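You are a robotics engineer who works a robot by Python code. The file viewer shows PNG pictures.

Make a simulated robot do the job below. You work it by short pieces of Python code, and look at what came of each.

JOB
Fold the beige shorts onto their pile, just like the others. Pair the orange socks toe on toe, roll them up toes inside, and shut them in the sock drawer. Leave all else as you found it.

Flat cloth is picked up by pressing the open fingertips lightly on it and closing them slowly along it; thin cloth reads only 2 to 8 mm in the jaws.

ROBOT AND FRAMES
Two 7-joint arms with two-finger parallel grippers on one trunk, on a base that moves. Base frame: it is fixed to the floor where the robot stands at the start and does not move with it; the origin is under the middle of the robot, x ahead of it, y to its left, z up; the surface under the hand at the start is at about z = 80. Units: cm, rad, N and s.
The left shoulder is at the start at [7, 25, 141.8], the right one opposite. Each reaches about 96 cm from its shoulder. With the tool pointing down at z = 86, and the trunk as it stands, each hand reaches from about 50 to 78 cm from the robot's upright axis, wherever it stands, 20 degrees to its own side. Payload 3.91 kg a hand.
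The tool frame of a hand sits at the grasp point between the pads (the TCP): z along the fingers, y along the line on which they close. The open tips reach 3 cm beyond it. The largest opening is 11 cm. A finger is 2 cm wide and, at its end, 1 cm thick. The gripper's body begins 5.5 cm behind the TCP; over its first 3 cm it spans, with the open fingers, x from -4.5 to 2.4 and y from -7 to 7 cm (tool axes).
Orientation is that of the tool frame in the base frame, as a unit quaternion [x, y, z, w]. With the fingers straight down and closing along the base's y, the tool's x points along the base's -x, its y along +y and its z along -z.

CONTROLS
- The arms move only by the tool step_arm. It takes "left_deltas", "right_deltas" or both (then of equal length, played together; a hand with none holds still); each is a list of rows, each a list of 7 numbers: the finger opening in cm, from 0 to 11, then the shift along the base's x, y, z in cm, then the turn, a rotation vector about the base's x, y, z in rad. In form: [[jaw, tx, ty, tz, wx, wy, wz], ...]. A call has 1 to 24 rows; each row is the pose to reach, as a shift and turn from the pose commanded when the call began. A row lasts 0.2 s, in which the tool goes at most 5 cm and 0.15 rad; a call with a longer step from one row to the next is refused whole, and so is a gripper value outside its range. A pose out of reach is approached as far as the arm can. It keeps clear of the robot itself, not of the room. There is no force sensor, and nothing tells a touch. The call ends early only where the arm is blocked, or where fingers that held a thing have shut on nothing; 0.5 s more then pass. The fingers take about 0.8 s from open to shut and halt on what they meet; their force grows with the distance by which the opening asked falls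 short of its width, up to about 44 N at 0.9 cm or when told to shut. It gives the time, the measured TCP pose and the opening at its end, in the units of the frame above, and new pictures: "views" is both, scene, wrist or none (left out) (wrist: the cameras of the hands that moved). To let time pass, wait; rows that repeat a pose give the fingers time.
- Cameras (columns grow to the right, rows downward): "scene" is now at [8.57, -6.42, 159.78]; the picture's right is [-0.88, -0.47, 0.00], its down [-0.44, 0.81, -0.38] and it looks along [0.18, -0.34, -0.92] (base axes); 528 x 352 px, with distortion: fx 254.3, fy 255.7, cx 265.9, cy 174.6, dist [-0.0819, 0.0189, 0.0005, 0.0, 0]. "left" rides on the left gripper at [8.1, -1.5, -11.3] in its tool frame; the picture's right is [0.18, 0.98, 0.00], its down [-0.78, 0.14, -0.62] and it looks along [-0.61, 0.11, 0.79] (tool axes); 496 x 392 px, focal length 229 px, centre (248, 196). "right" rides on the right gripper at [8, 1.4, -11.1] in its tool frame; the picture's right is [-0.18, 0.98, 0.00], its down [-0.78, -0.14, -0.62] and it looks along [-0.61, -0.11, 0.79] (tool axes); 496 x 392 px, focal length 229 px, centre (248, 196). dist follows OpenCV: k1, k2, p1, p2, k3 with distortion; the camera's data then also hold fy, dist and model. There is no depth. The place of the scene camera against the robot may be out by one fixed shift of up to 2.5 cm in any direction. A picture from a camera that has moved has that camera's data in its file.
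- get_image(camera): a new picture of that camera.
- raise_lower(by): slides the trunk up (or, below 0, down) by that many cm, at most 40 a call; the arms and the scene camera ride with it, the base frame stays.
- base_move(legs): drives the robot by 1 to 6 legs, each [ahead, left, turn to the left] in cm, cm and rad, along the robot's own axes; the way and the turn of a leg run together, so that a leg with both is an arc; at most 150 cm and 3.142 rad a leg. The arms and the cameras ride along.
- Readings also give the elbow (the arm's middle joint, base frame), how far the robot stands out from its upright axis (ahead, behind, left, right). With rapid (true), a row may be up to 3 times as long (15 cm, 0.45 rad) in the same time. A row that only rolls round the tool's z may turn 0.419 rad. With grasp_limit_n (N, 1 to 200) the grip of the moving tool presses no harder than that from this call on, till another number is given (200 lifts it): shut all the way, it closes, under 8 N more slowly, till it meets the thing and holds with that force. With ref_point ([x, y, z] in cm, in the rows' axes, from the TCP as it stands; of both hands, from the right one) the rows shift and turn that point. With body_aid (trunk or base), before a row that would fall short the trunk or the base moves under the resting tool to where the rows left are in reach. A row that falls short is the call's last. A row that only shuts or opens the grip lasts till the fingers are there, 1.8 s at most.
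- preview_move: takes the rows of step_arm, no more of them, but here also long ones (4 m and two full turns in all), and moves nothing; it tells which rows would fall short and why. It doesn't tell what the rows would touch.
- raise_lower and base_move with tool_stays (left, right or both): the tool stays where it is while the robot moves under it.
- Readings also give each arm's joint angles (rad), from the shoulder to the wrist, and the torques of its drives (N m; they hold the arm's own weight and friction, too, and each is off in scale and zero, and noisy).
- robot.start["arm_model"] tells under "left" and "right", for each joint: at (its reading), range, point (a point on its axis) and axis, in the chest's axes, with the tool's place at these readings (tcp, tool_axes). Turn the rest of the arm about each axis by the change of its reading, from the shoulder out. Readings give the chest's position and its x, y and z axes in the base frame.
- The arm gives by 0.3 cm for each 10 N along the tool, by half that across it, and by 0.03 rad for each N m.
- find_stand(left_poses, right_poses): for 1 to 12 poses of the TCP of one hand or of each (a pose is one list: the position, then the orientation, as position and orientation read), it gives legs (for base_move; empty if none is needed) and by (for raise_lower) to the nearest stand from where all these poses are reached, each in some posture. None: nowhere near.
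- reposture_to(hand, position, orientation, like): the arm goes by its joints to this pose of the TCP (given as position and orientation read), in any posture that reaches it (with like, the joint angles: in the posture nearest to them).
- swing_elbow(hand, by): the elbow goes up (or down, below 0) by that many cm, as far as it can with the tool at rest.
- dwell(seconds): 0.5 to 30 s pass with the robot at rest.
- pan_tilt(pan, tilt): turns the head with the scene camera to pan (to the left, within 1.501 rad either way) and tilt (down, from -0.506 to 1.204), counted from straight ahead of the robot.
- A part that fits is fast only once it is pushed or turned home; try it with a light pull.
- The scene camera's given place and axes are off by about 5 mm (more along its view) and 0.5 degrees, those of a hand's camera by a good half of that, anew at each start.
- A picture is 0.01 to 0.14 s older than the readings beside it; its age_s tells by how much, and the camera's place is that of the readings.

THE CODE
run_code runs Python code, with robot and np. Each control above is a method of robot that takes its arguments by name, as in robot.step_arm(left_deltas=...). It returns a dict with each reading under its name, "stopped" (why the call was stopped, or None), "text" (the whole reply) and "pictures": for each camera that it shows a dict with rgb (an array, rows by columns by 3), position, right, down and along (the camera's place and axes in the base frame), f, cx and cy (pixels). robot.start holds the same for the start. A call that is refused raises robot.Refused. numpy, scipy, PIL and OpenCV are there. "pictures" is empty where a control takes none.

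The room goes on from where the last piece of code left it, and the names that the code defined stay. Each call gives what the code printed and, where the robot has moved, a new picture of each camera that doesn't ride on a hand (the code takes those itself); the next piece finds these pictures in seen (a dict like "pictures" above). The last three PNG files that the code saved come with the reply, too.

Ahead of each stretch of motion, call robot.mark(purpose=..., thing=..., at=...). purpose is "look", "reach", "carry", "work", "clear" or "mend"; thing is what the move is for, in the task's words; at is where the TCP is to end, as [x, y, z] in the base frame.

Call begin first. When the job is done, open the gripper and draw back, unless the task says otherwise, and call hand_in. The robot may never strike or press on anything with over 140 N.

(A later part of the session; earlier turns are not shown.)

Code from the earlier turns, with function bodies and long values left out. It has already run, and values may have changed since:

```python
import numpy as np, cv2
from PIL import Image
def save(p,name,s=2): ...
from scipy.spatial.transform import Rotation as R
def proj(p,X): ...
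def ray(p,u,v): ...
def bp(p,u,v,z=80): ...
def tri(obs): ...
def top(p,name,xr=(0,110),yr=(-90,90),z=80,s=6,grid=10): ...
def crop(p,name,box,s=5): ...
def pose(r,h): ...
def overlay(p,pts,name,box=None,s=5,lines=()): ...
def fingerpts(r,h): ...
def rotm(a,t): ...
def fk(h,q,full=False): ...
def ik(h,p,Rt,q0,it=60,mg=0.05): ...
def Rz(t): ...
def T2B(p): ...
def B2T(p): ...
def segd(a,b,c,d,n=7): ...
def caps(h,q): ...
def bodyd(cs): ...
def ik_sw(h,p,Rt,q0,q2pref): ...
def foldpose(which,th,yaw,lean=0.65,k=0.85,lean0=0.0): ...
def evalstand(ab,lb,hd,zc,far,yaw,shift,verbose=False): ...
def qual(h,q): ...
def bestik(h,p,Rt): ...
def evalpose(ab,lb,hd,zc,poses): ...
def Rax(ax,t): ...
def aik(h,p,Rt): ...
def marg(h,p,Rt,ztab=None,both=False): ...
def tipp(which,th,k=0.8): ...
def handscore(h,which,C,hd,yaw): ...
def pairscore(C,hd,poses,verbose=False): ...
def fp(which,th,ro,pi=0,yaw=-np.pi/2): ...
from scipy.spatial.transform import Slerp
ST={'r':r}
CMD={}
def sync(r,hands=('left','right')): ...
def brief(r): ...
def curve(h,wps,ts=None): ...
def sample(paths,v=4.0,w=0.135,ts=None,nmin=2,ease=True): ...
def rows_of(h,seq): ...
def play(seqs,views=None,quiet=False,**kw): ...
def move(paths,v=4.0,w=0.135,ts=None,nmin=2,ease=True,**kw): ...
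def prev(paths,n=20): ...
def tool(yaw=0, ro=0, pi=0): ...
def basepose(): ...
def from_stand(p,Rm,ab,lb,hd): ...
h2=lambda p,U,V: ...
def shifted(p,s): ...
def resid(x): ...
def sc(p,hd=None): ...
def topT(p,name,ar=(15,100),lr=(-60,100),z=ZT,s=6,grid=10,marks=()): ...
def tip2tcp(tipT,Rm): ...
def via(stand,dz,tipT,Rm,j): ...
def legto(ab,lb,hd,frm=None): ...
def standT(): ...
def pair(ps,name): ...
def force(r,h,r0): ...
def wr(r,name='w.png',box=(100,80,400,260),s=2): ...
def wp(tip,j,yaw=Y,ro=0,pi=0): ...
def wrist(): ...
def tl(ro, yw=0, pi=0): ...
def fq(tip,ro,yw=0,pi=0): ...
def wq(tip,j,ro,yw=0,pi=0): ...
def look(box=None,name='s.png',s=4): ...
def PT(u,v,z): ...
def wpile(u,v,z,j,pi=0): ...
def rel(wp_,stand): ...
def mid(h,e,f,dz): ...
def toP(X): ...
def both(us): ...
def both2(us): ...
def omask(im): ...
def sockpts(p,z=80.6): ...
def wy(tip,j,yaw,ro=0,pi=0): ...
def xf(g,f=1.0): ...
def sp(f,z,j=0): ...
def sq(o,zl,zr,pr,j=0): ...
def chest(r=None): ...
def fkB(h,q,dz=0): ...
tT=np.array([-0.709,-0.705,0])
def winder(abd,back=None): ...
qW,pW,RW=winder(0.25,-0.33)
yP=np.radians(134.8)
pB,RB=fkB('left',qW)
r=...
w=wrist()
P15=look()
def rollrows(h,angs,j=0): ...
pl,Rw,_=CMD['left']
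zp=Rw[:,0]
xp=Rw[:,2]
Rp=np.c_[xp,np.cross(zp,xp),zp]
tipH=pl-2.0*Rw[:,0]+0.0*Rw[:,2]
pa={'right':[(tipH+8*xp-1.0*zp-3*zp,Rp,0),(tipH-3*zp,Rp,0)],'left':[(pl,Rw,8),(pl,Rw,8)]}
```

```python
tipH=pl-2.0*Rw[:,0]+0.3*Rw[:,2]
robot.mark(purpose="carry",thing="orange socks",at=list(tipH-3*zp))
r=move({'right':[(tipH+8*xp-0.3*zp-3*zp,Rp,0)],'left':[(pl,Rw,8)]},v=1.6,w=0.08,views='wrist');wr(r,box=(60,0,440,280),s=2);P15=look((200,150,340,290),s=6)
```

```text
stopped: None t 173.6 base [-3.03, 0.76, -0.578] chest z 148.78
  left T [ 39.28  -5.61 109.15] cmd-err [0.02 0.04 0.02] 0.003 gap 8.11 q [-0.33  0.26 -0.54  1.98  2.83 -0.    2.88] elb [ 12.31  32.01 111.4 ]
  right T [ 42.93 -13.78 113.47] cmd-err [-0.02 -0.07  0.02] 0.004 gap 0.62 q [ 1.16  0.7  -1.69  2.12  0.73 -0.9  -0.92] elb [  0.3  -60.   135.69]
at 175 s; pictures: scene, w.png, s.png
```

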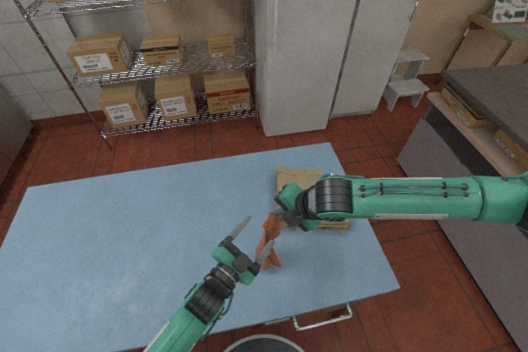

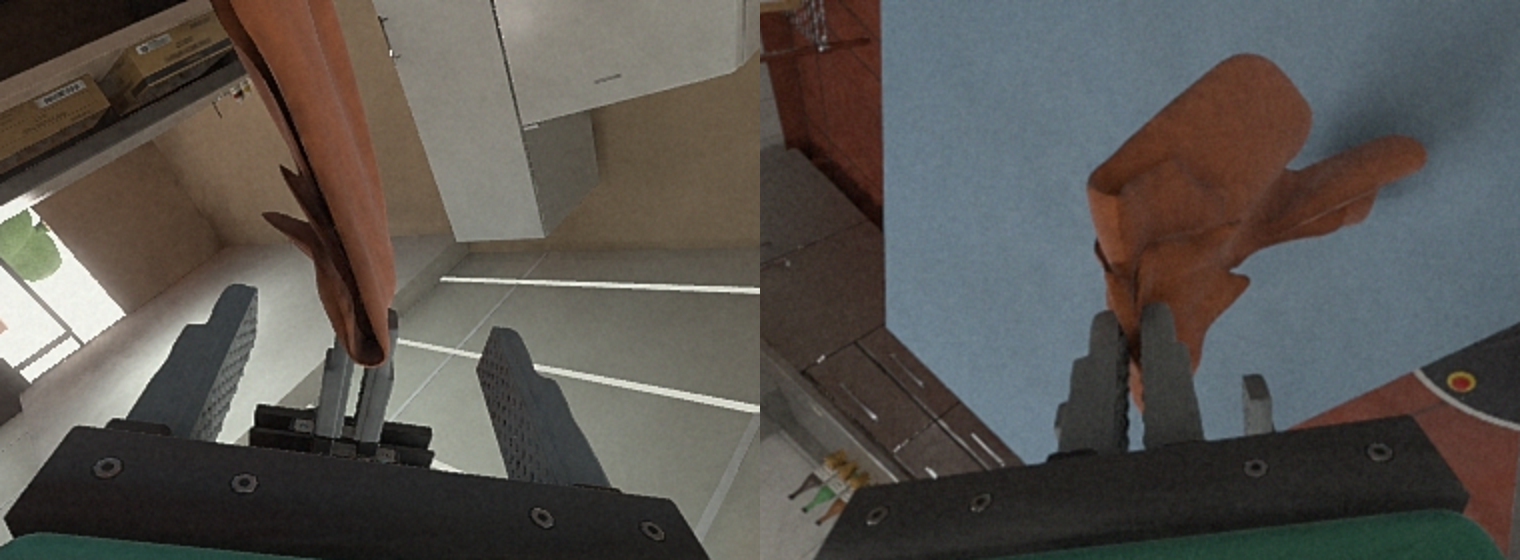

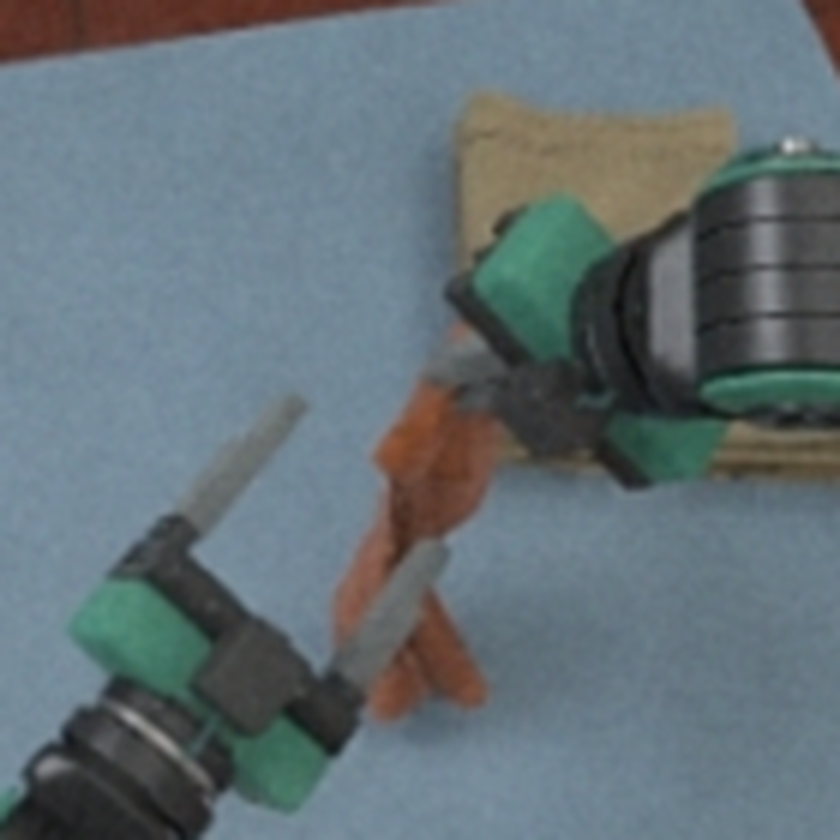

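```python
yH=Rw[:,1]*np.sign(Rw[2,1])
robot.mark(purpose="carry",thing="orange socks",at=list(tipH+0.5*yH-3*zp))
r=move({'right':[(tipH+0.5*yH-3*zp,Rp,0)]},v=1.2);w=wrist();wr(w,box=(60,0,440,280),s=2);P15=look((200,170,320,290),s=7)
```

```text
stopped: None t 176.8 base [-3.03, 0.76, -0.578] chest z 148.79
  left T [ 39.28  -5.56 109.16] cmd-err [0.04 0.08 0.03] 0.003 gap 8.11 q [-0.33  0.26 -0.54  1.98  2.83 -0.    2.88] elb [ 12.31  32.01 111.4 ]
  right T [ 37.7   -7.64 113.64] cmd-err [-0.05 -0.03  0.13] 0.004 gap 0.62 q [ 1.09  0.58 -1.7   2.21  0.56 -1.07 -0.73] elb [  3.8  -57.31 132.41]
at 178 s; pictures: scene, w.png, s.png
```

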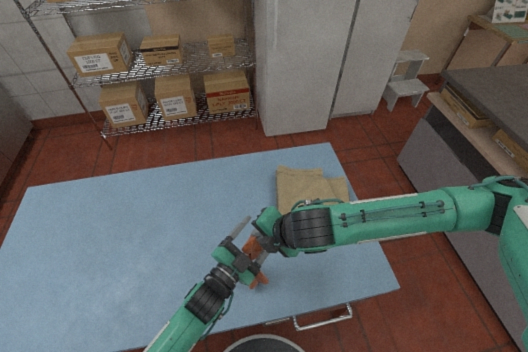

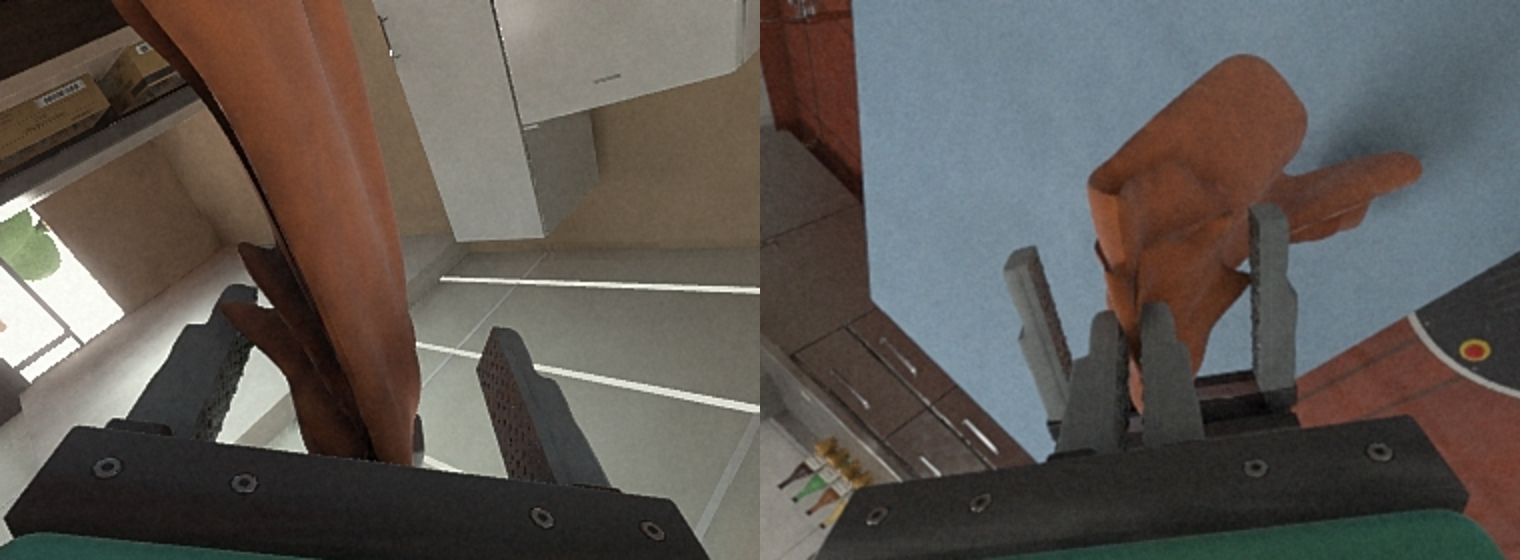

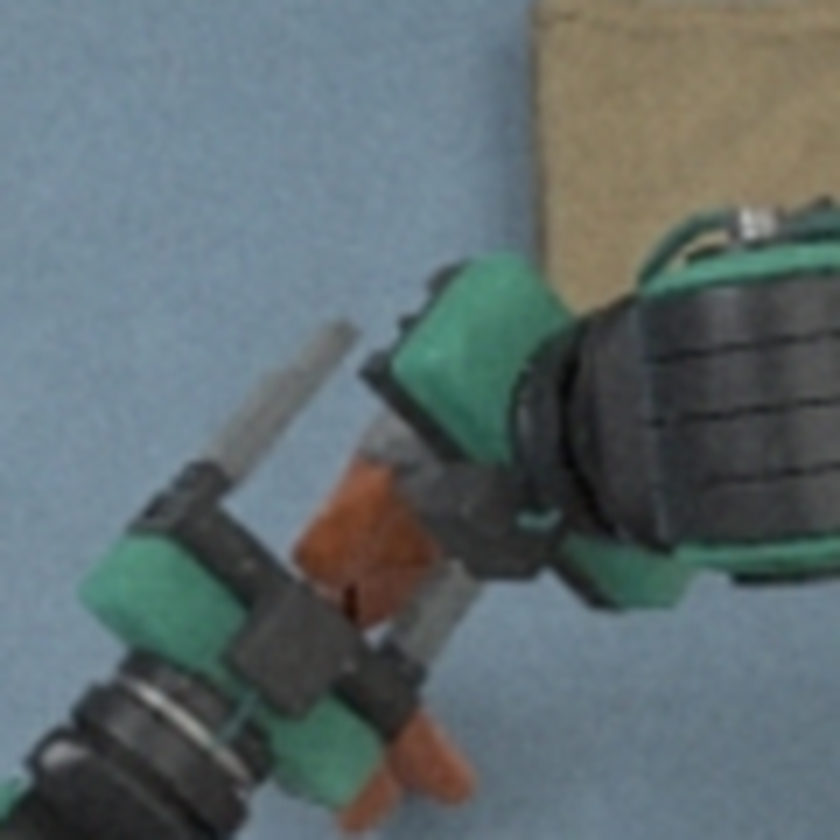

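```python
robot.mark(purpose="reach",thing="orange socks",at=list(pl))
js=[7,6,5,4,3,2,1.3,0]
r=play({'left':[(pl,Rw,j) for j in js],'right':[(tipH+0.5*(1-(i+1)/8)*yH-3*zp,Rp,0) for i in range(8)]},views='wrist');wr(r,'w0.png',box=(60,0,440,280),s=2)
if r['left_finger_gap']>0.25:
    wB=Rw[:,2];Z=np.array([0,0,1.])
    Rv=wy([0,0,0],0,yP,0,0.45)[1];print(B2T(Rv[:,2]))
    tipV=pl+8*wB+8*Z
    robot.mark(purpose="clear",thing="orange socks",at=list(tipV-3*Rv[:,2]))
    r=play({'right':[(CMD['right'][0],Rp,3.5)]},quiet=True)
    pa={'right':[(tipH-4.5*zp+1*wB-3*zp,Rp,4),(tipV-3*Rv[:,2],Rv,9)]}
    t=prev(pa)
    if 'every row is in reach' in t:
        r=move(pa,v=2);w=wrist();wr(w,box=(60,0,440,280),s=2);P15=look((200,170,320,290),s=7)
```

```text
stopped: None t 185.9 base [-3.03, 0.76, -0.578] chest z 148.79
  left T [ 39.3   -5.51 109.2 ] cmd-err [0.08 0.12 0.07] 0.004 gap 0.78 q [-0.33  0.26 -0.54  1.98  2.83 -0.    2.88] elb [ 12.3  32.  111.5]
  right T [ 37.34  -7.96 113.34] cmd-err [-0.12 -0.03  0.12] 0.005 gap 0.62 q [ 1.08  0.58 -1.7   2.22  0.56 -1.06 -0.73] elb [  3.41 -57.39 132.29]
[-0.31  0.31 -0.9 ]
every row is in reach
stopped: None t 190.5 base [-3.03, 0.76, -0.578] chest z 148.71
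  left T [ 39.24  -5.6  109.19] cmd-err [-0.01  0.06  0.06] 0.003 gap 0.78 q [-0.33  0.26 -0.54  1.99  2.83  0.    2.88] elb [ 12.3  32.  111.4]
  right T [ 45.72 -12.27 119.94] cmd-err [-0.08  0.04  0.12] 0.007 gap 8.85 q [ 1.36  0.46 -1.59  1.69  1.81 -1.37 -1.38] elb [ 10.5 -56.8 141. ]
at 191 s; pictures: scene, w0.png, w.png, s.png
```

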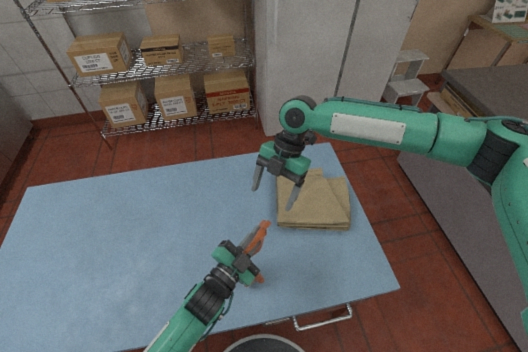

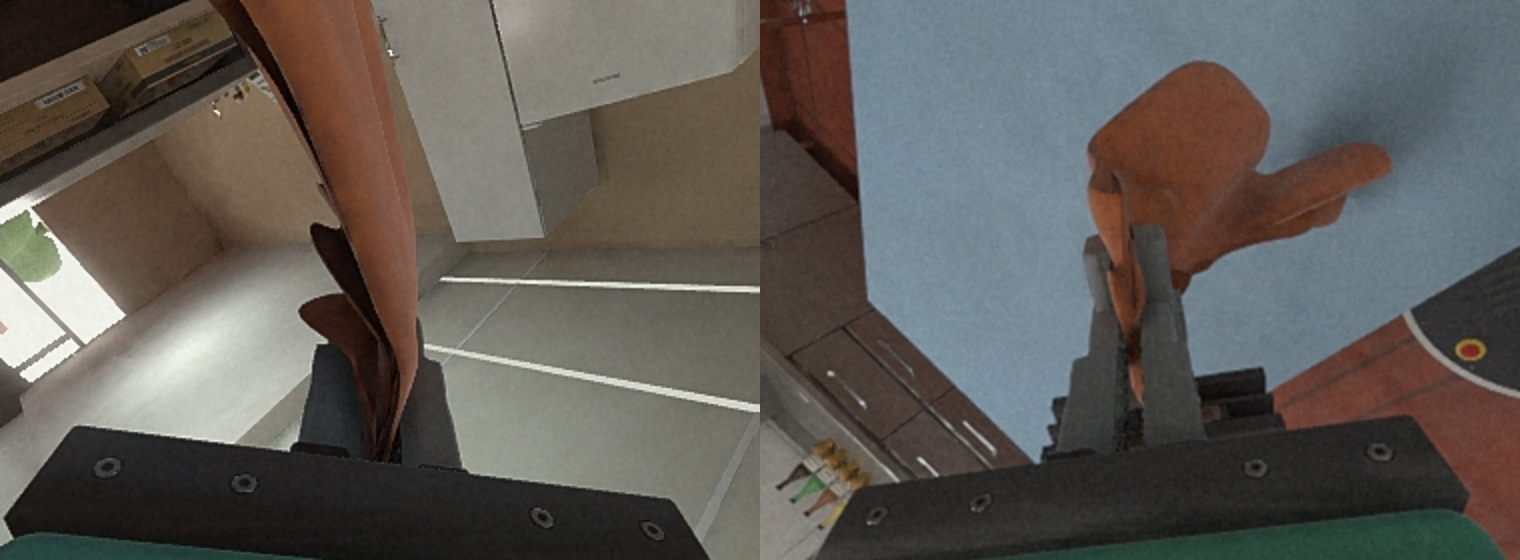

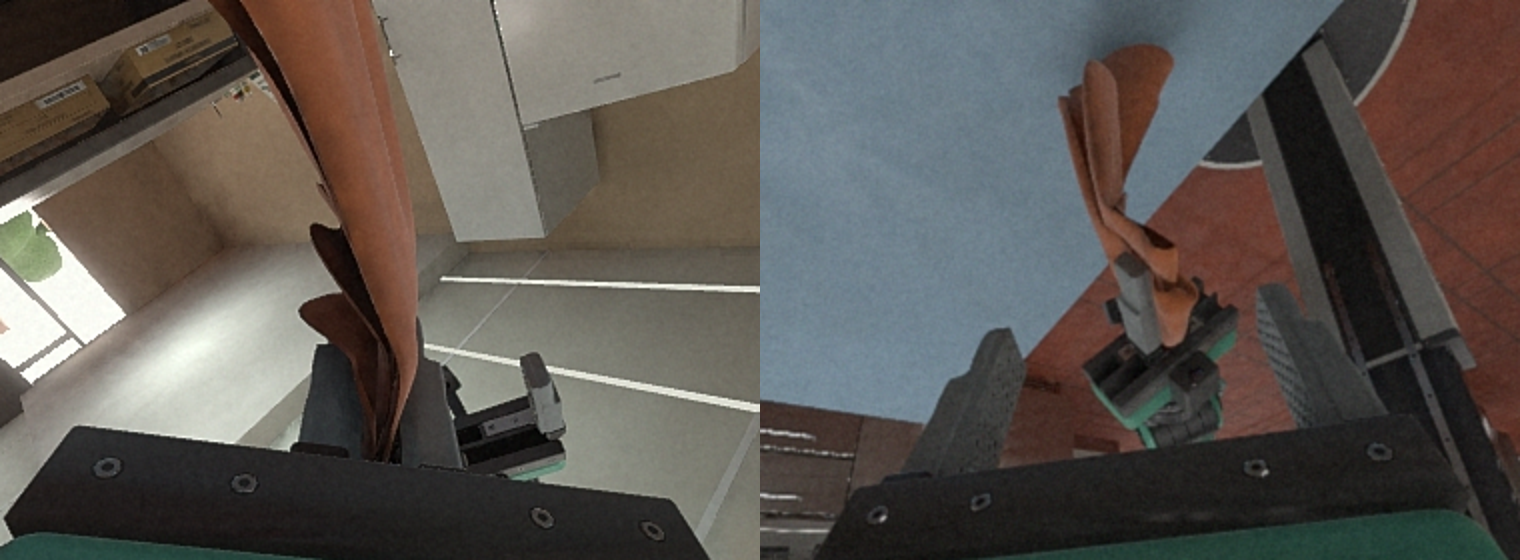

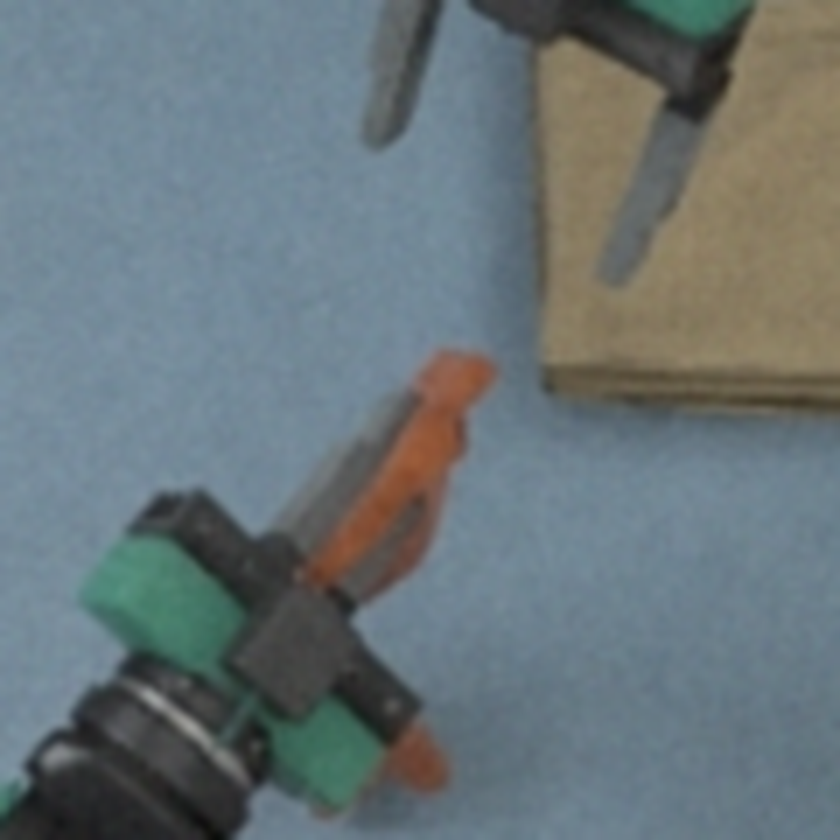

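```python
WND={'a':0.0}
def wind(da,step=0.3):
    n=int(np.ceil(abs(da)/step));h='left';z=CMD[h][1][:,2]
    r=robot.step_arm(left_deltas=rollrows(h,np.arange(1,n+1)/n*da,CMD[h][2]));ST['r']=r
    CMD[h][1]=rotm(z,da)@CMD[h][1];WND['a']+=da
    brief(r);return r
def view3(name='v.png',sbox=(215,190,305,290),rbox=(130,0,370,266)):
    w=wrist();p=sc(robot.get_image(camera='scene')['pictures']['scene'])
    a=Image.fromarray(p['rgb']).crop(sbox);a=a.resize((int(a.width*640/a.height),640),Image.BICUBIC)
    b=Image.fromarray(w['pictures']['right']['rgb']).crop(rbox);b=b.resize((int(b.width*640/b.height),640),Image.BICUBIC)
    Image.fromarray(np.hstack([np.array(a),np.array(b)])).save(name)
    crop(w['pictures']['left'],'l.png',(60,0,440,280),2)
    return p,w['pictures']['left'],w['pictures']['right']
robot.mark(purpose="work",thing="orange socks",at=list(pl))
r=wind(3.6);V=view3()
```

```text
stopped: None t 193.5 base [-3.03, 0.76, -0.578] chest z 148.81
  left T [ 39.29  -5.59 109.13] cmd-err [0.04 0.05 0.  ] 0.008 gap 0.78 q [-0.41  0.11 -0.4   1.98  1.52 -0.19  0.49] elb [  6.59  28.88 111.52]
  right T [ 45.71 -12.28 119.94] cmd-err [-0.09  0.03  0.12] 0.009 gap 8.85 q [ 1.36  0.46 -1.59  1.69  1.81 -1.37 -1.38] elb [ 10.48 -56.79 141.1 ]
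at 194 s; pictures: scene, v.png, l.png
```

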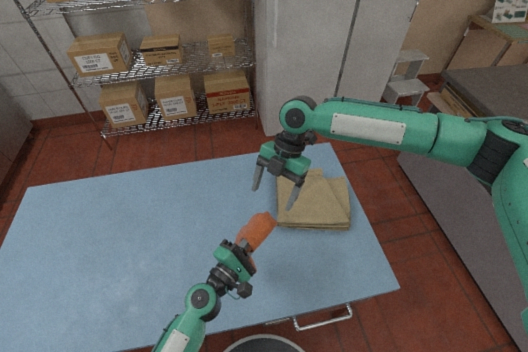

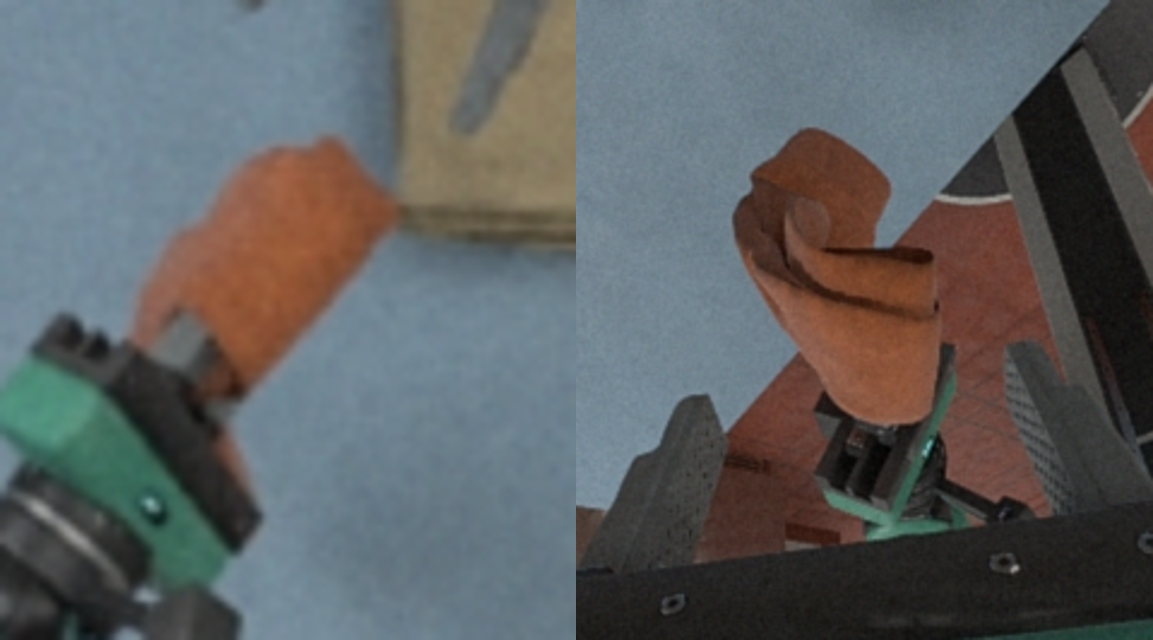

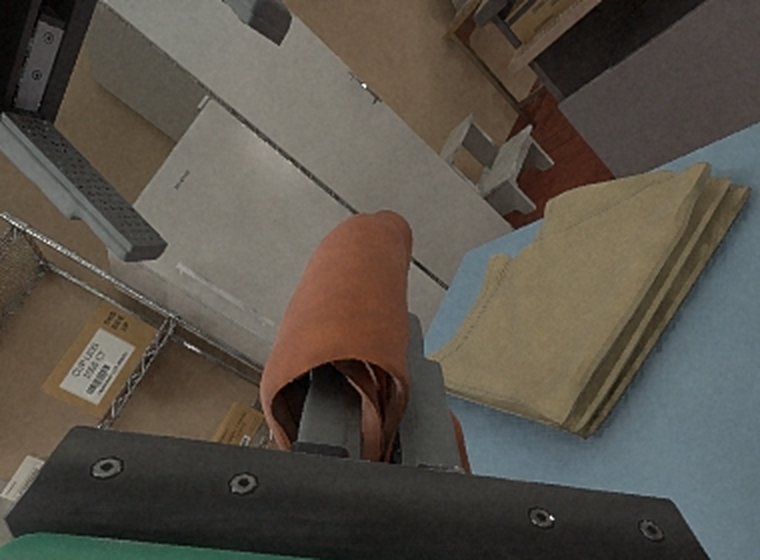

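```python
t=robot.preview_move(left_deltas=rollrows('left',np.arange(1,24)*0.32))['text'];print(t)
t=robot.preview_move(left_deltas=rollrows('left',np.arange(1,15)*0.3))['text'];print(t)
if 'every row is in reach' in t:
    robot.mark(purpose="work",thing="orange socks",at=list(pl))
    r=wind(3.9);V=view3()
```

```text
every row is in reach
every row is in reach
stopped: None t 198.9 base [-3.03, 0.76, -0.578] chest z 148.75
  left T [ 39.21  -5.66 109.15] cmd-err [-0.06  0.01  0.02] 0.005 gap 0.78 q [-0.32  0.27 -0.56  1.98  1.17  0.02 -2.95] elb [ 12.82  32.22 111.41]
  right T [ 45.78 -12.29 119.98] cmd-err [-0.03 -0.01  0.16] 0.006 gap 8.85 q [ 1.36  0.46 -1.59  1.69  1.81 -1.37 -1.38] elb [ 10.48 -56.79 141.1 ]
at 199 s; pictures: scene, v.png, l.png
```

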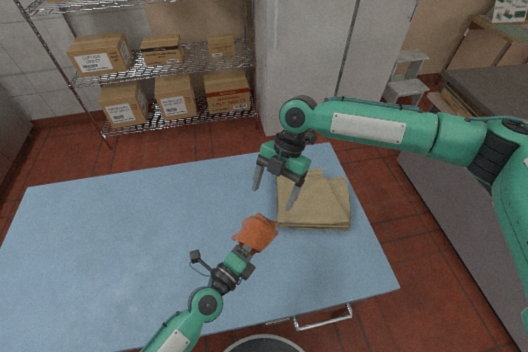

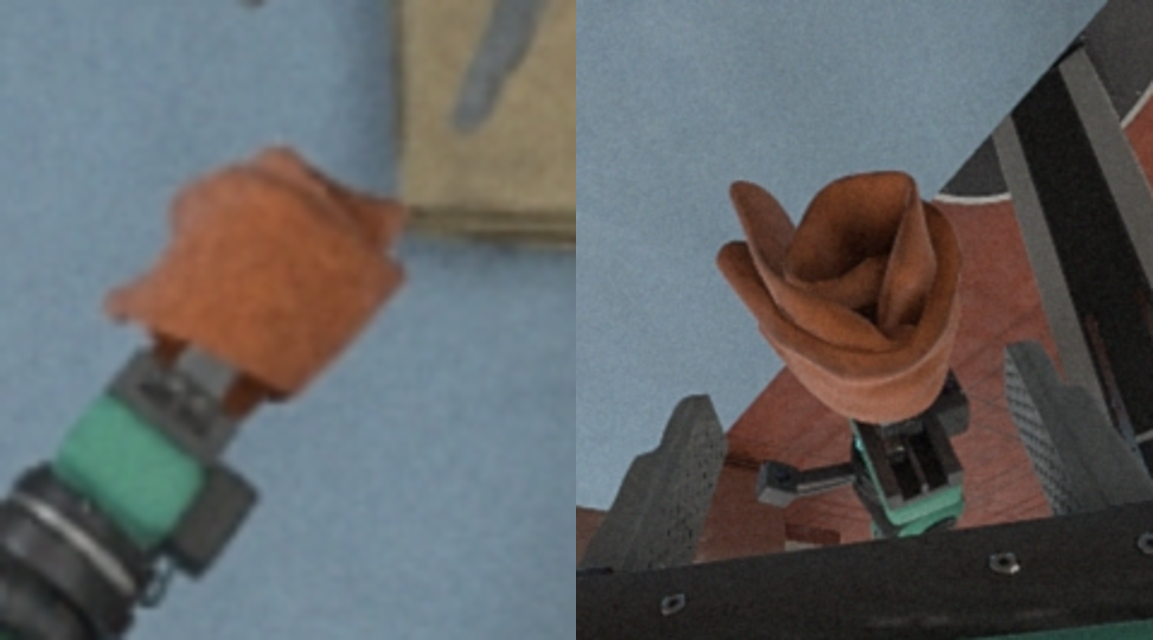

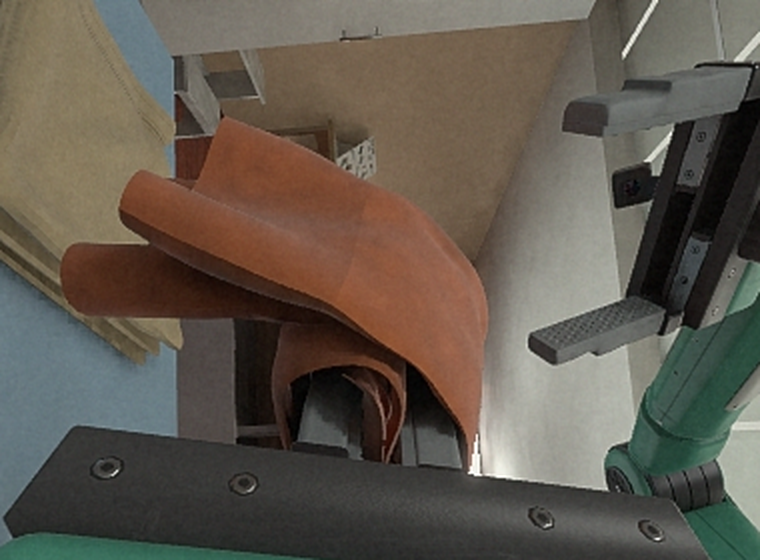

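```python
Pv,Lv,Rv_=V
hB=-T2B(tT)
def toW(X):d=X-pl;return np.array([d@wB,d@hB,d[2]])   # along axis, heel side, up
print(toW(tri([(Lv,171,59),(Rv_,189,107)])[0]),tri([(Lv,171,59),(Rv_,189,107)])[1])
print(toW(tri([(Lv,95,124),(Rv_,196,76)])[0]),tri([(Lv,95,124),(Rv_,196,76)])[1])
def ring(w_,rad):return [pl+wB*w_+rad*(np.cos(a)*hB+np.sin(a)*Z) for a in np.linspace(0,2*np.pi,25)]
overlay(Rv_,fingerpts(ST['r'],'left'),'c0.png',(160,40,320,210),6,lines=[ring(3,3.0),ring(6,3.0)])
overlay(Pv,fingerpts(ST['r'],'left'),'c1.png',(220,200,290,270),12,lines=[[pl+wB*w_+hB*4,pl+wB*w_-hB*4] for w_ in(-5.5,0,3,6)])
overlay(Lv,fingerpts(ST['r'],'left'),'c2.png',(70,30,340,250),4,lines=[ring(0,3.0),ring(3,3.0),[pl+hB*3+Z*z_ for z_ in(0,-5)]])
```

```text
[ 3.46  6.67 -3.8 ] [array([0. , 0.2]), array([-0.1,  0. ])]
[ 2.98  4.88 -9.15] [array([ -4.9, -21.1]), array([9.9, 0.8])]
at 199 s; pictures: c0.png, c1.png, c2.png
```

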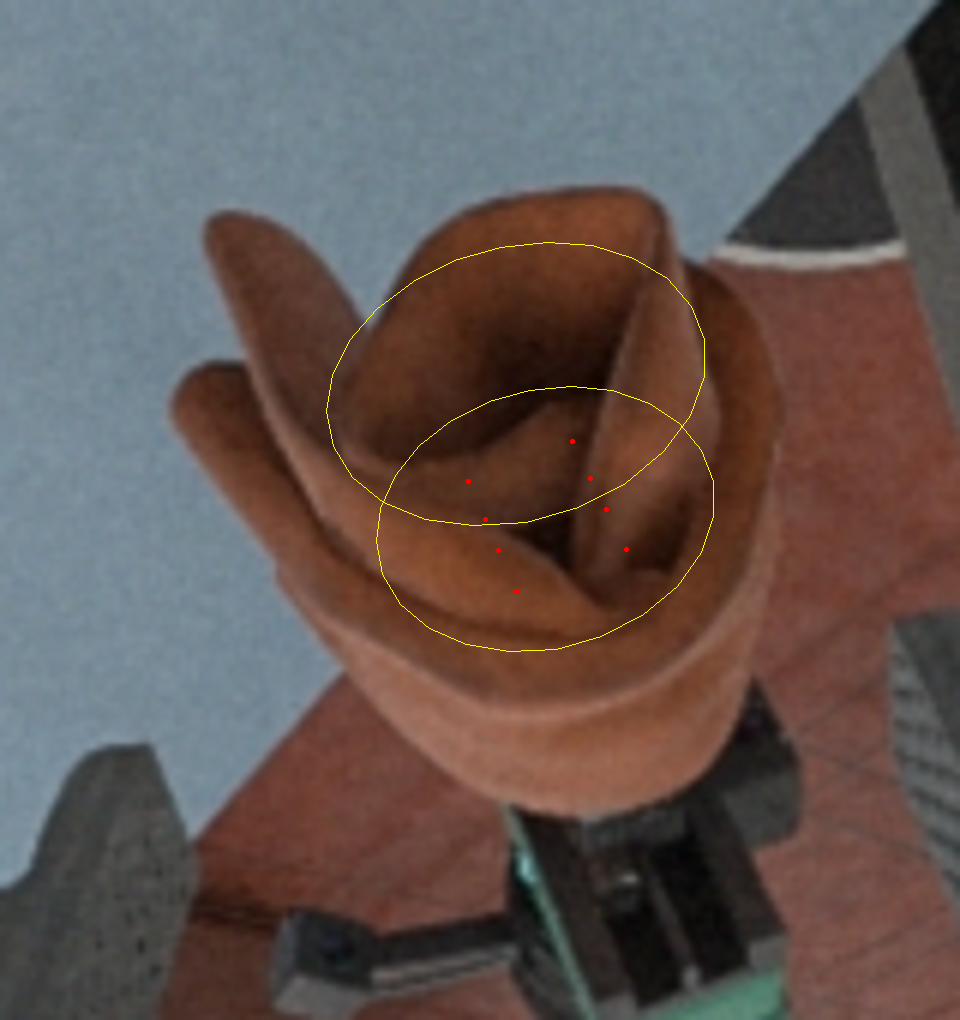

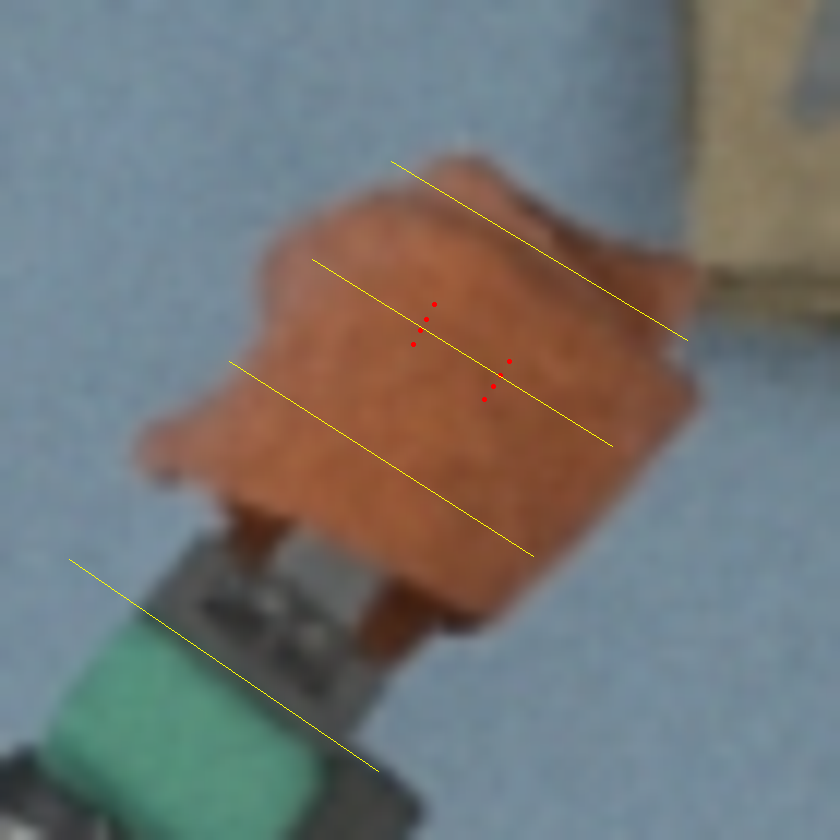

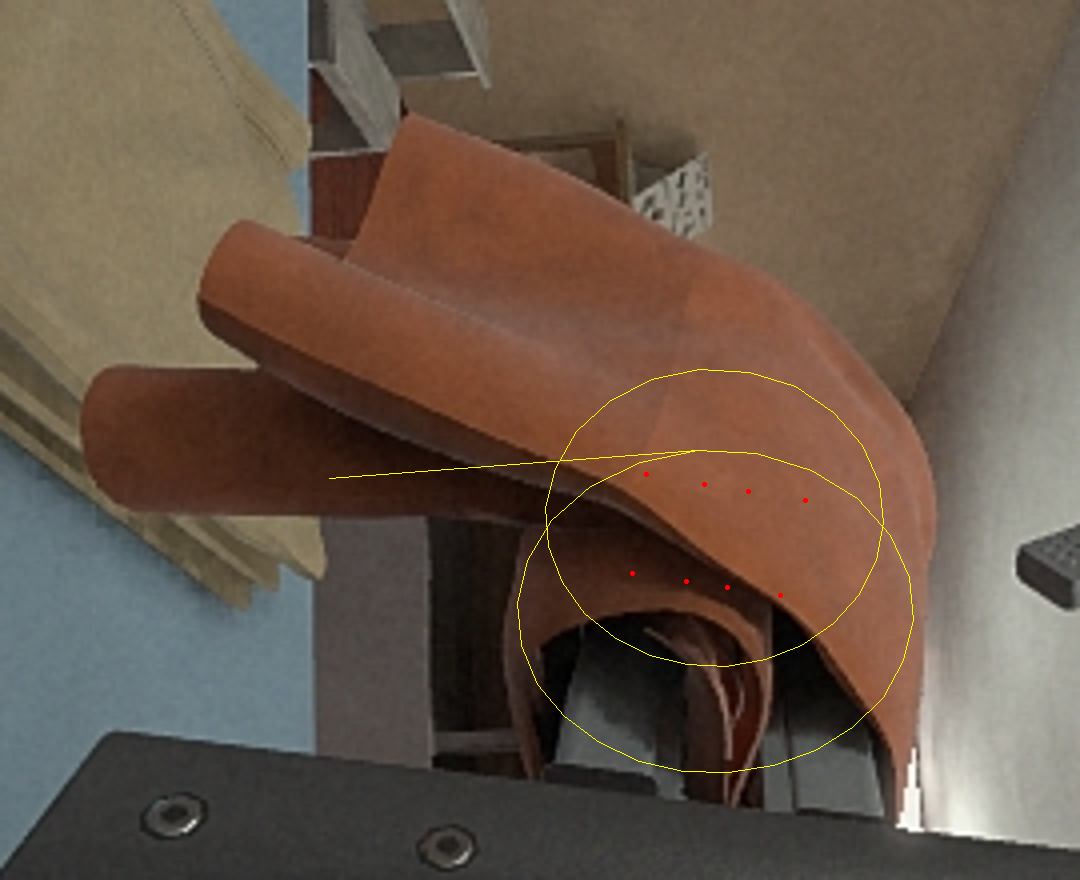

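```python
cG=pl+2.2*wB
def gtip(d,j):return (cG+d*zp-3*zp,Rp,j)
pa={'right':[(cG+2*wB-7.5*zp-3*zp,Slerp([0,1],R.from_matrix([CMD['right'][1],Rp]))(0.8).as_matrix(),10.5),gtip(-4.5,10.5),gtip(1.8,10.5)]}
t=prev(pa)
if 'every row is in reach' in t:
    robot.mark(purpose="reach",thing="orange socks",at=list(pa['right'][-1][0]))
    r=move(pa,v=1.8,w=0.1)
    r=play({'right':[gtip(1.8,j) for j in(9.5,8.5,7.5,6.7,6.0,5.4,5.0,5.0)]});V=view3(rbox=(100,20,400,266))
```

```text
every row is in reach
stopped: None t 207.2 base [-3.03, 0.76, -0.578] chest z 148.79
  left T [ 39.19  -5.66 109.14] cmd-err [-0.08  0.02  0.01] 0.004 gap 0.78 q [-0.32  0.28 -0.56  1.98  1.17  0.02 -2.94] elb [ 12.91  32.23 111.5 ]
  right T [ 40.22  -7.65 110.19] cmd-err [-0.08  0.09  0.08] 0.007 gap 10.45 q [ 1.06  0.56 -1.72  2.1   0.55 -0.97 -0.77] elb [  4.11 -56.7  131.6 ]
stopped: None t 214.4 base [-3.03, 0.76, -0.578] chest z 148.79
  left T [ 39.2   -5.63 109.18] cmd-err [-0.06  0.04  0.05] 0.005 gap 0.78 q [-0.32  0.28 -0.56  1.98  1.17  0.02 -2.94] elb [ 13.03  32.21 111.5 ]
  right T [ 40.24  -7.73 110.17] cmd-err [-0.09  0.01  0.06] 0.009 gap 5.11 q [ 1.06  0.56 -1.72  2.1   0.55 -0.96 -0.77] elb [  3.99 -56.81 131.6 ]
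at 215 s; pictures: scene, v.png, l.png
```

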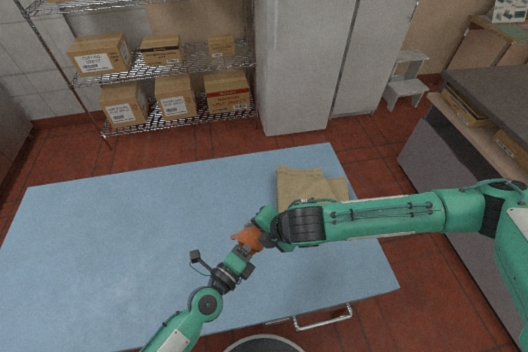

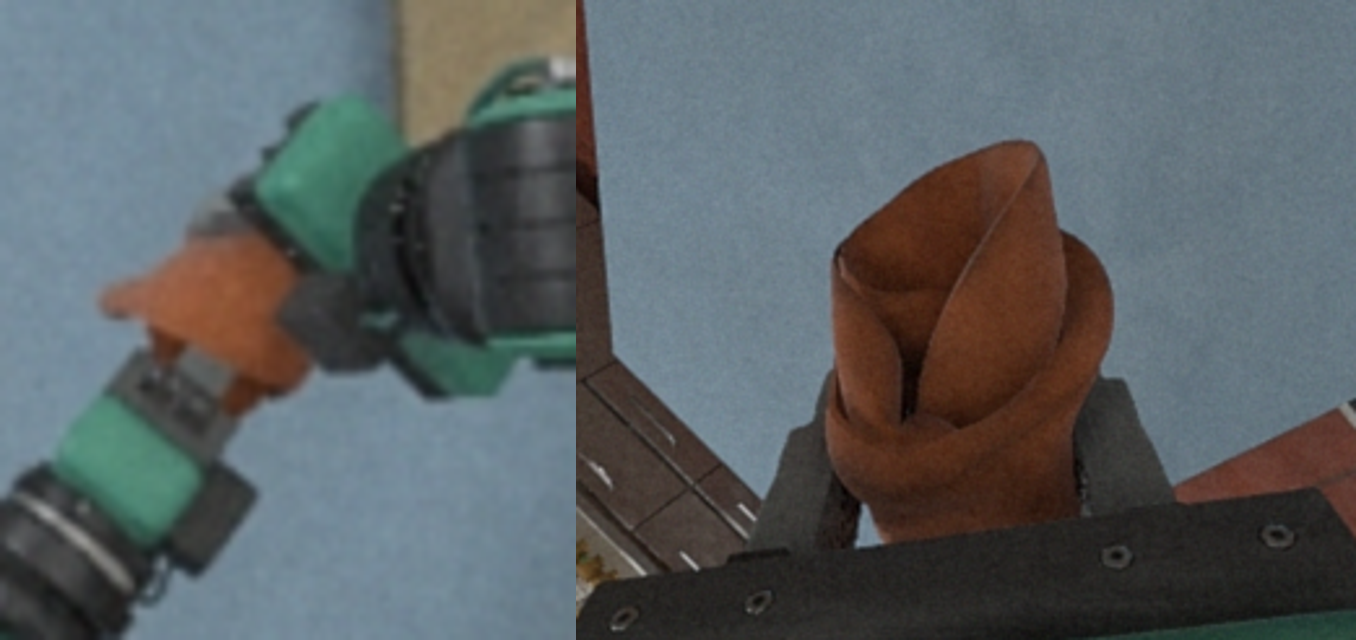

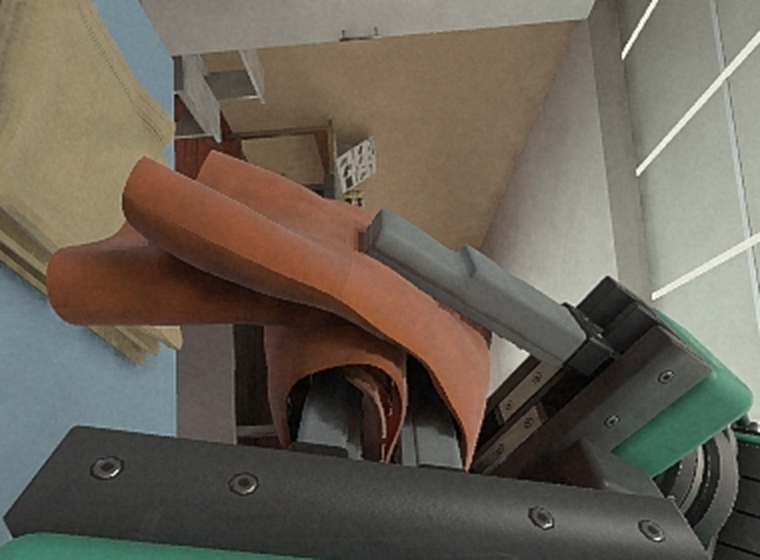

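```python
Rl2=CMD['left'][1]
t=prev({'left':[(pl-12*wB,Rl2,1.4)]})
robot.mark(purpose="clear",thing="orange socks",at=list(pl-2.5*wB))
r=play({'right':[gtip(1.8,4.4)]*6,'left':[(pl,Rl2,0),(pl,Rl2,0)]+[(pl,Rl2,1.4)]*4},quiet=True)
r=move({'left':[(pl-2.5*wB,Rl2,1.4)]},v=0.5);V=view3(rbox=(100,20,400,266))
```

```text
every row is in reach
STOPPED clock: 216.4
left_position: [34.41, -19.74, 109.27]
left_orientation: [0.705, 0.052, 0.228, 0.67]
left_finger_gap: 1.4
left_joint angles: [-0.321, 0.276, -0.555, 1.983, 1.168, 0.019, -2.943]
left_joint torques: [1.19, -0.43, -0.02, 11.98, -0.05, -0.03, -0.09]
left_elbow: [12.78, 32.19, 111.49]
right_position: [34.54, -22.12, 110.12]
right_orientation: [0.793, -0.528, 0.167, -0.255]
right_finger_gap: 4.41
right_joint angles: [1.065, 0.56, -1.724, 2.094, 0.552, -0.962, -0.773]
right_joint torques: [19.5, 1.82, 9.07, 5.47, -0.19, 0.8, 0.12]
right_elbow: [3.99, -56.81, 131.6]
left joints allow a turn about the tool's z of: [4.014, -6.283]
right joints allow a turn about the tool's z of: [4.712, -3.316]
trunk travel left (down, up): [-92.3, 1.7]
robot x, y, heading: [-3.03, 0.76, -0.578]
stands out: [48.0, 29.0, 42.0, 52.0]
chest position: [-2.83, 0.75, 148.79]
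chest axes: [[0.8387, -0.5446, -0.0023], [0.5446, 0.8387, 0.0002], [0.0018, -0.0014, 1.0]]
head pan, tilt: [0.0, 0.899]
stopped in row 3 (right hand): the held thing left the tool; the commanded pose is now the measured one
stopped: None t 218.5 base [-3.03, 0.76, -0.578] chest z 148.75
  left T [ 37.57  -3.87 109.11] cmd-err [ 0.05 -0.02 -0.02] 0.005 gap 1.4 q [-0.36  0.33 -0.56  2.02  0.94  0.06 -2.7 ] elb [ 13.    34.72 112.5 ]
  right T [ 40.29  -7.76 110.13] cmd-err [0.02 0.01 0.01] 0.0 gap 4.37 q [ 1.06  0.56 -1.72  2.1   0.55 -0.96 -0.77] elb [  3.99 -56.81 131.6 ]
at 218 s; pictures: scene, v.png, l.png
```

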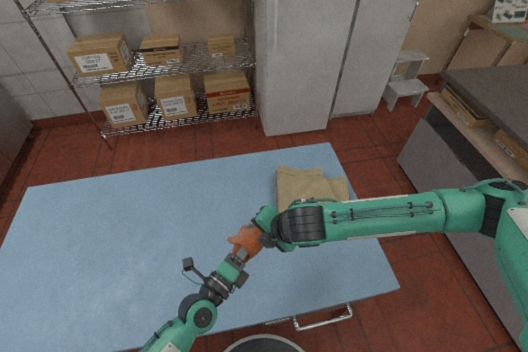

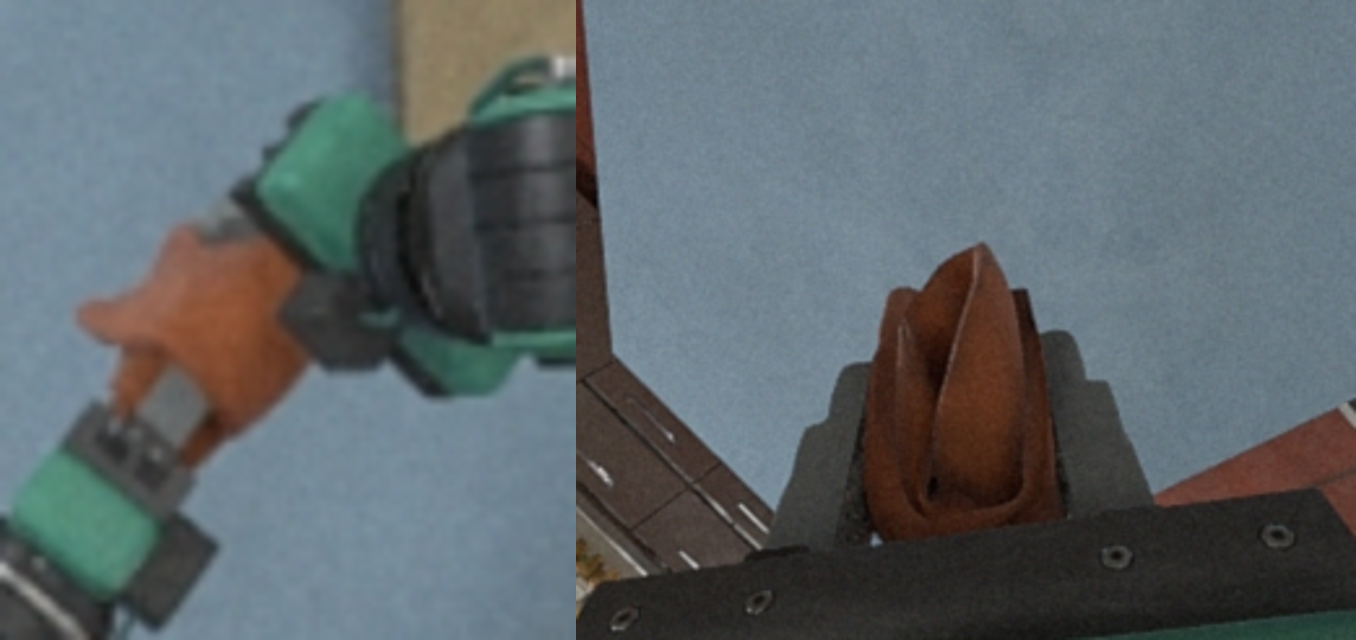

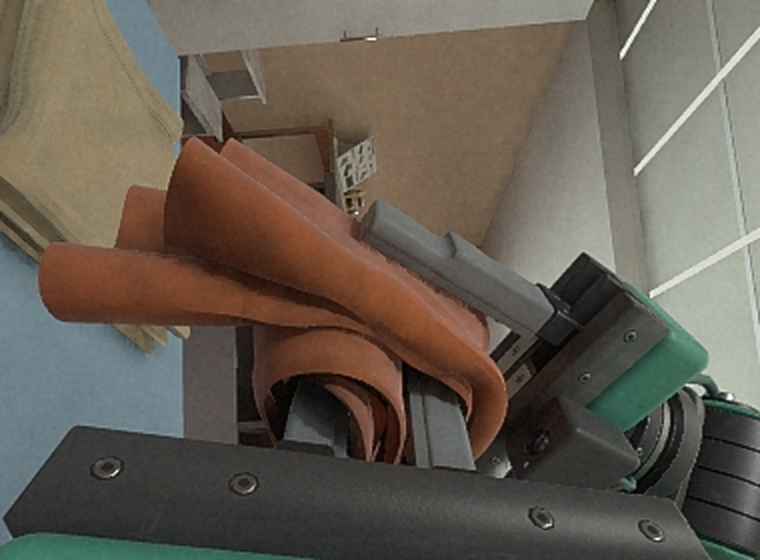

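```python
robot.mark(purpose="reach",thing="orange socks",at=list(gtip(1.8,0)[0]))
r=play({'right':[gtip(1.8,j) for j in(3.6,2.9,2.2,1.5,0)]},grasp_limit_n=25)
robot.mark(purpose="clear",thing="orange socks",at=list(pl-6*wB))
r=move({'left':[(pl-6*wB,Rl2,1.4)]},v=0.6);V=view3(rbox=(100,20,400,266))
```

```text
stopped: None t 221.1 base [-3.03, 0.76, -0.578] chest z 148.75
  left T [ 37.26  -3.88 108.97] cmd-err [-0.24  0.09 -0.16] 0.007 gap 1.44 q [-0.36  0.34 -0.57  2.02  0.94  0.07 -2.7 ] elb [ 13.   34.9 112.6]
  right T [ 40.48  -7.66 110.19] cmd-err [ 0.16 -0.02  0.08] 0.008 gap 1.4 q [ 1.07  0.56 -1.72  2.09  0.55 -0.97 -0.77] elb [  4.19 -56.71 131.62]
stopped: None t 223.3 base [-3.03, 0.76, -0.578] chest z 148.75
  left T [ 35.04  -1.37 109.1 ] cmd-err [-0.02  0.01 -0.04] 0.003 gap 1.4 q [-0.42  0.41 -0.58  2.06  0.87  0.13 -2.61] elb [ 13.1  38.3 114.3]
  right T [ 40.33  -7.64 110.06] cmd-err [ 0.03  0.06 -0.05] 0.002 gap 1.17 q [ 1.07  0.55 -1.72  2.09  0.56 -0.97 -0.78] elb [  4.3  -56.69 131.58]
at 224 s; pictures: scene, v.png, l.png
```

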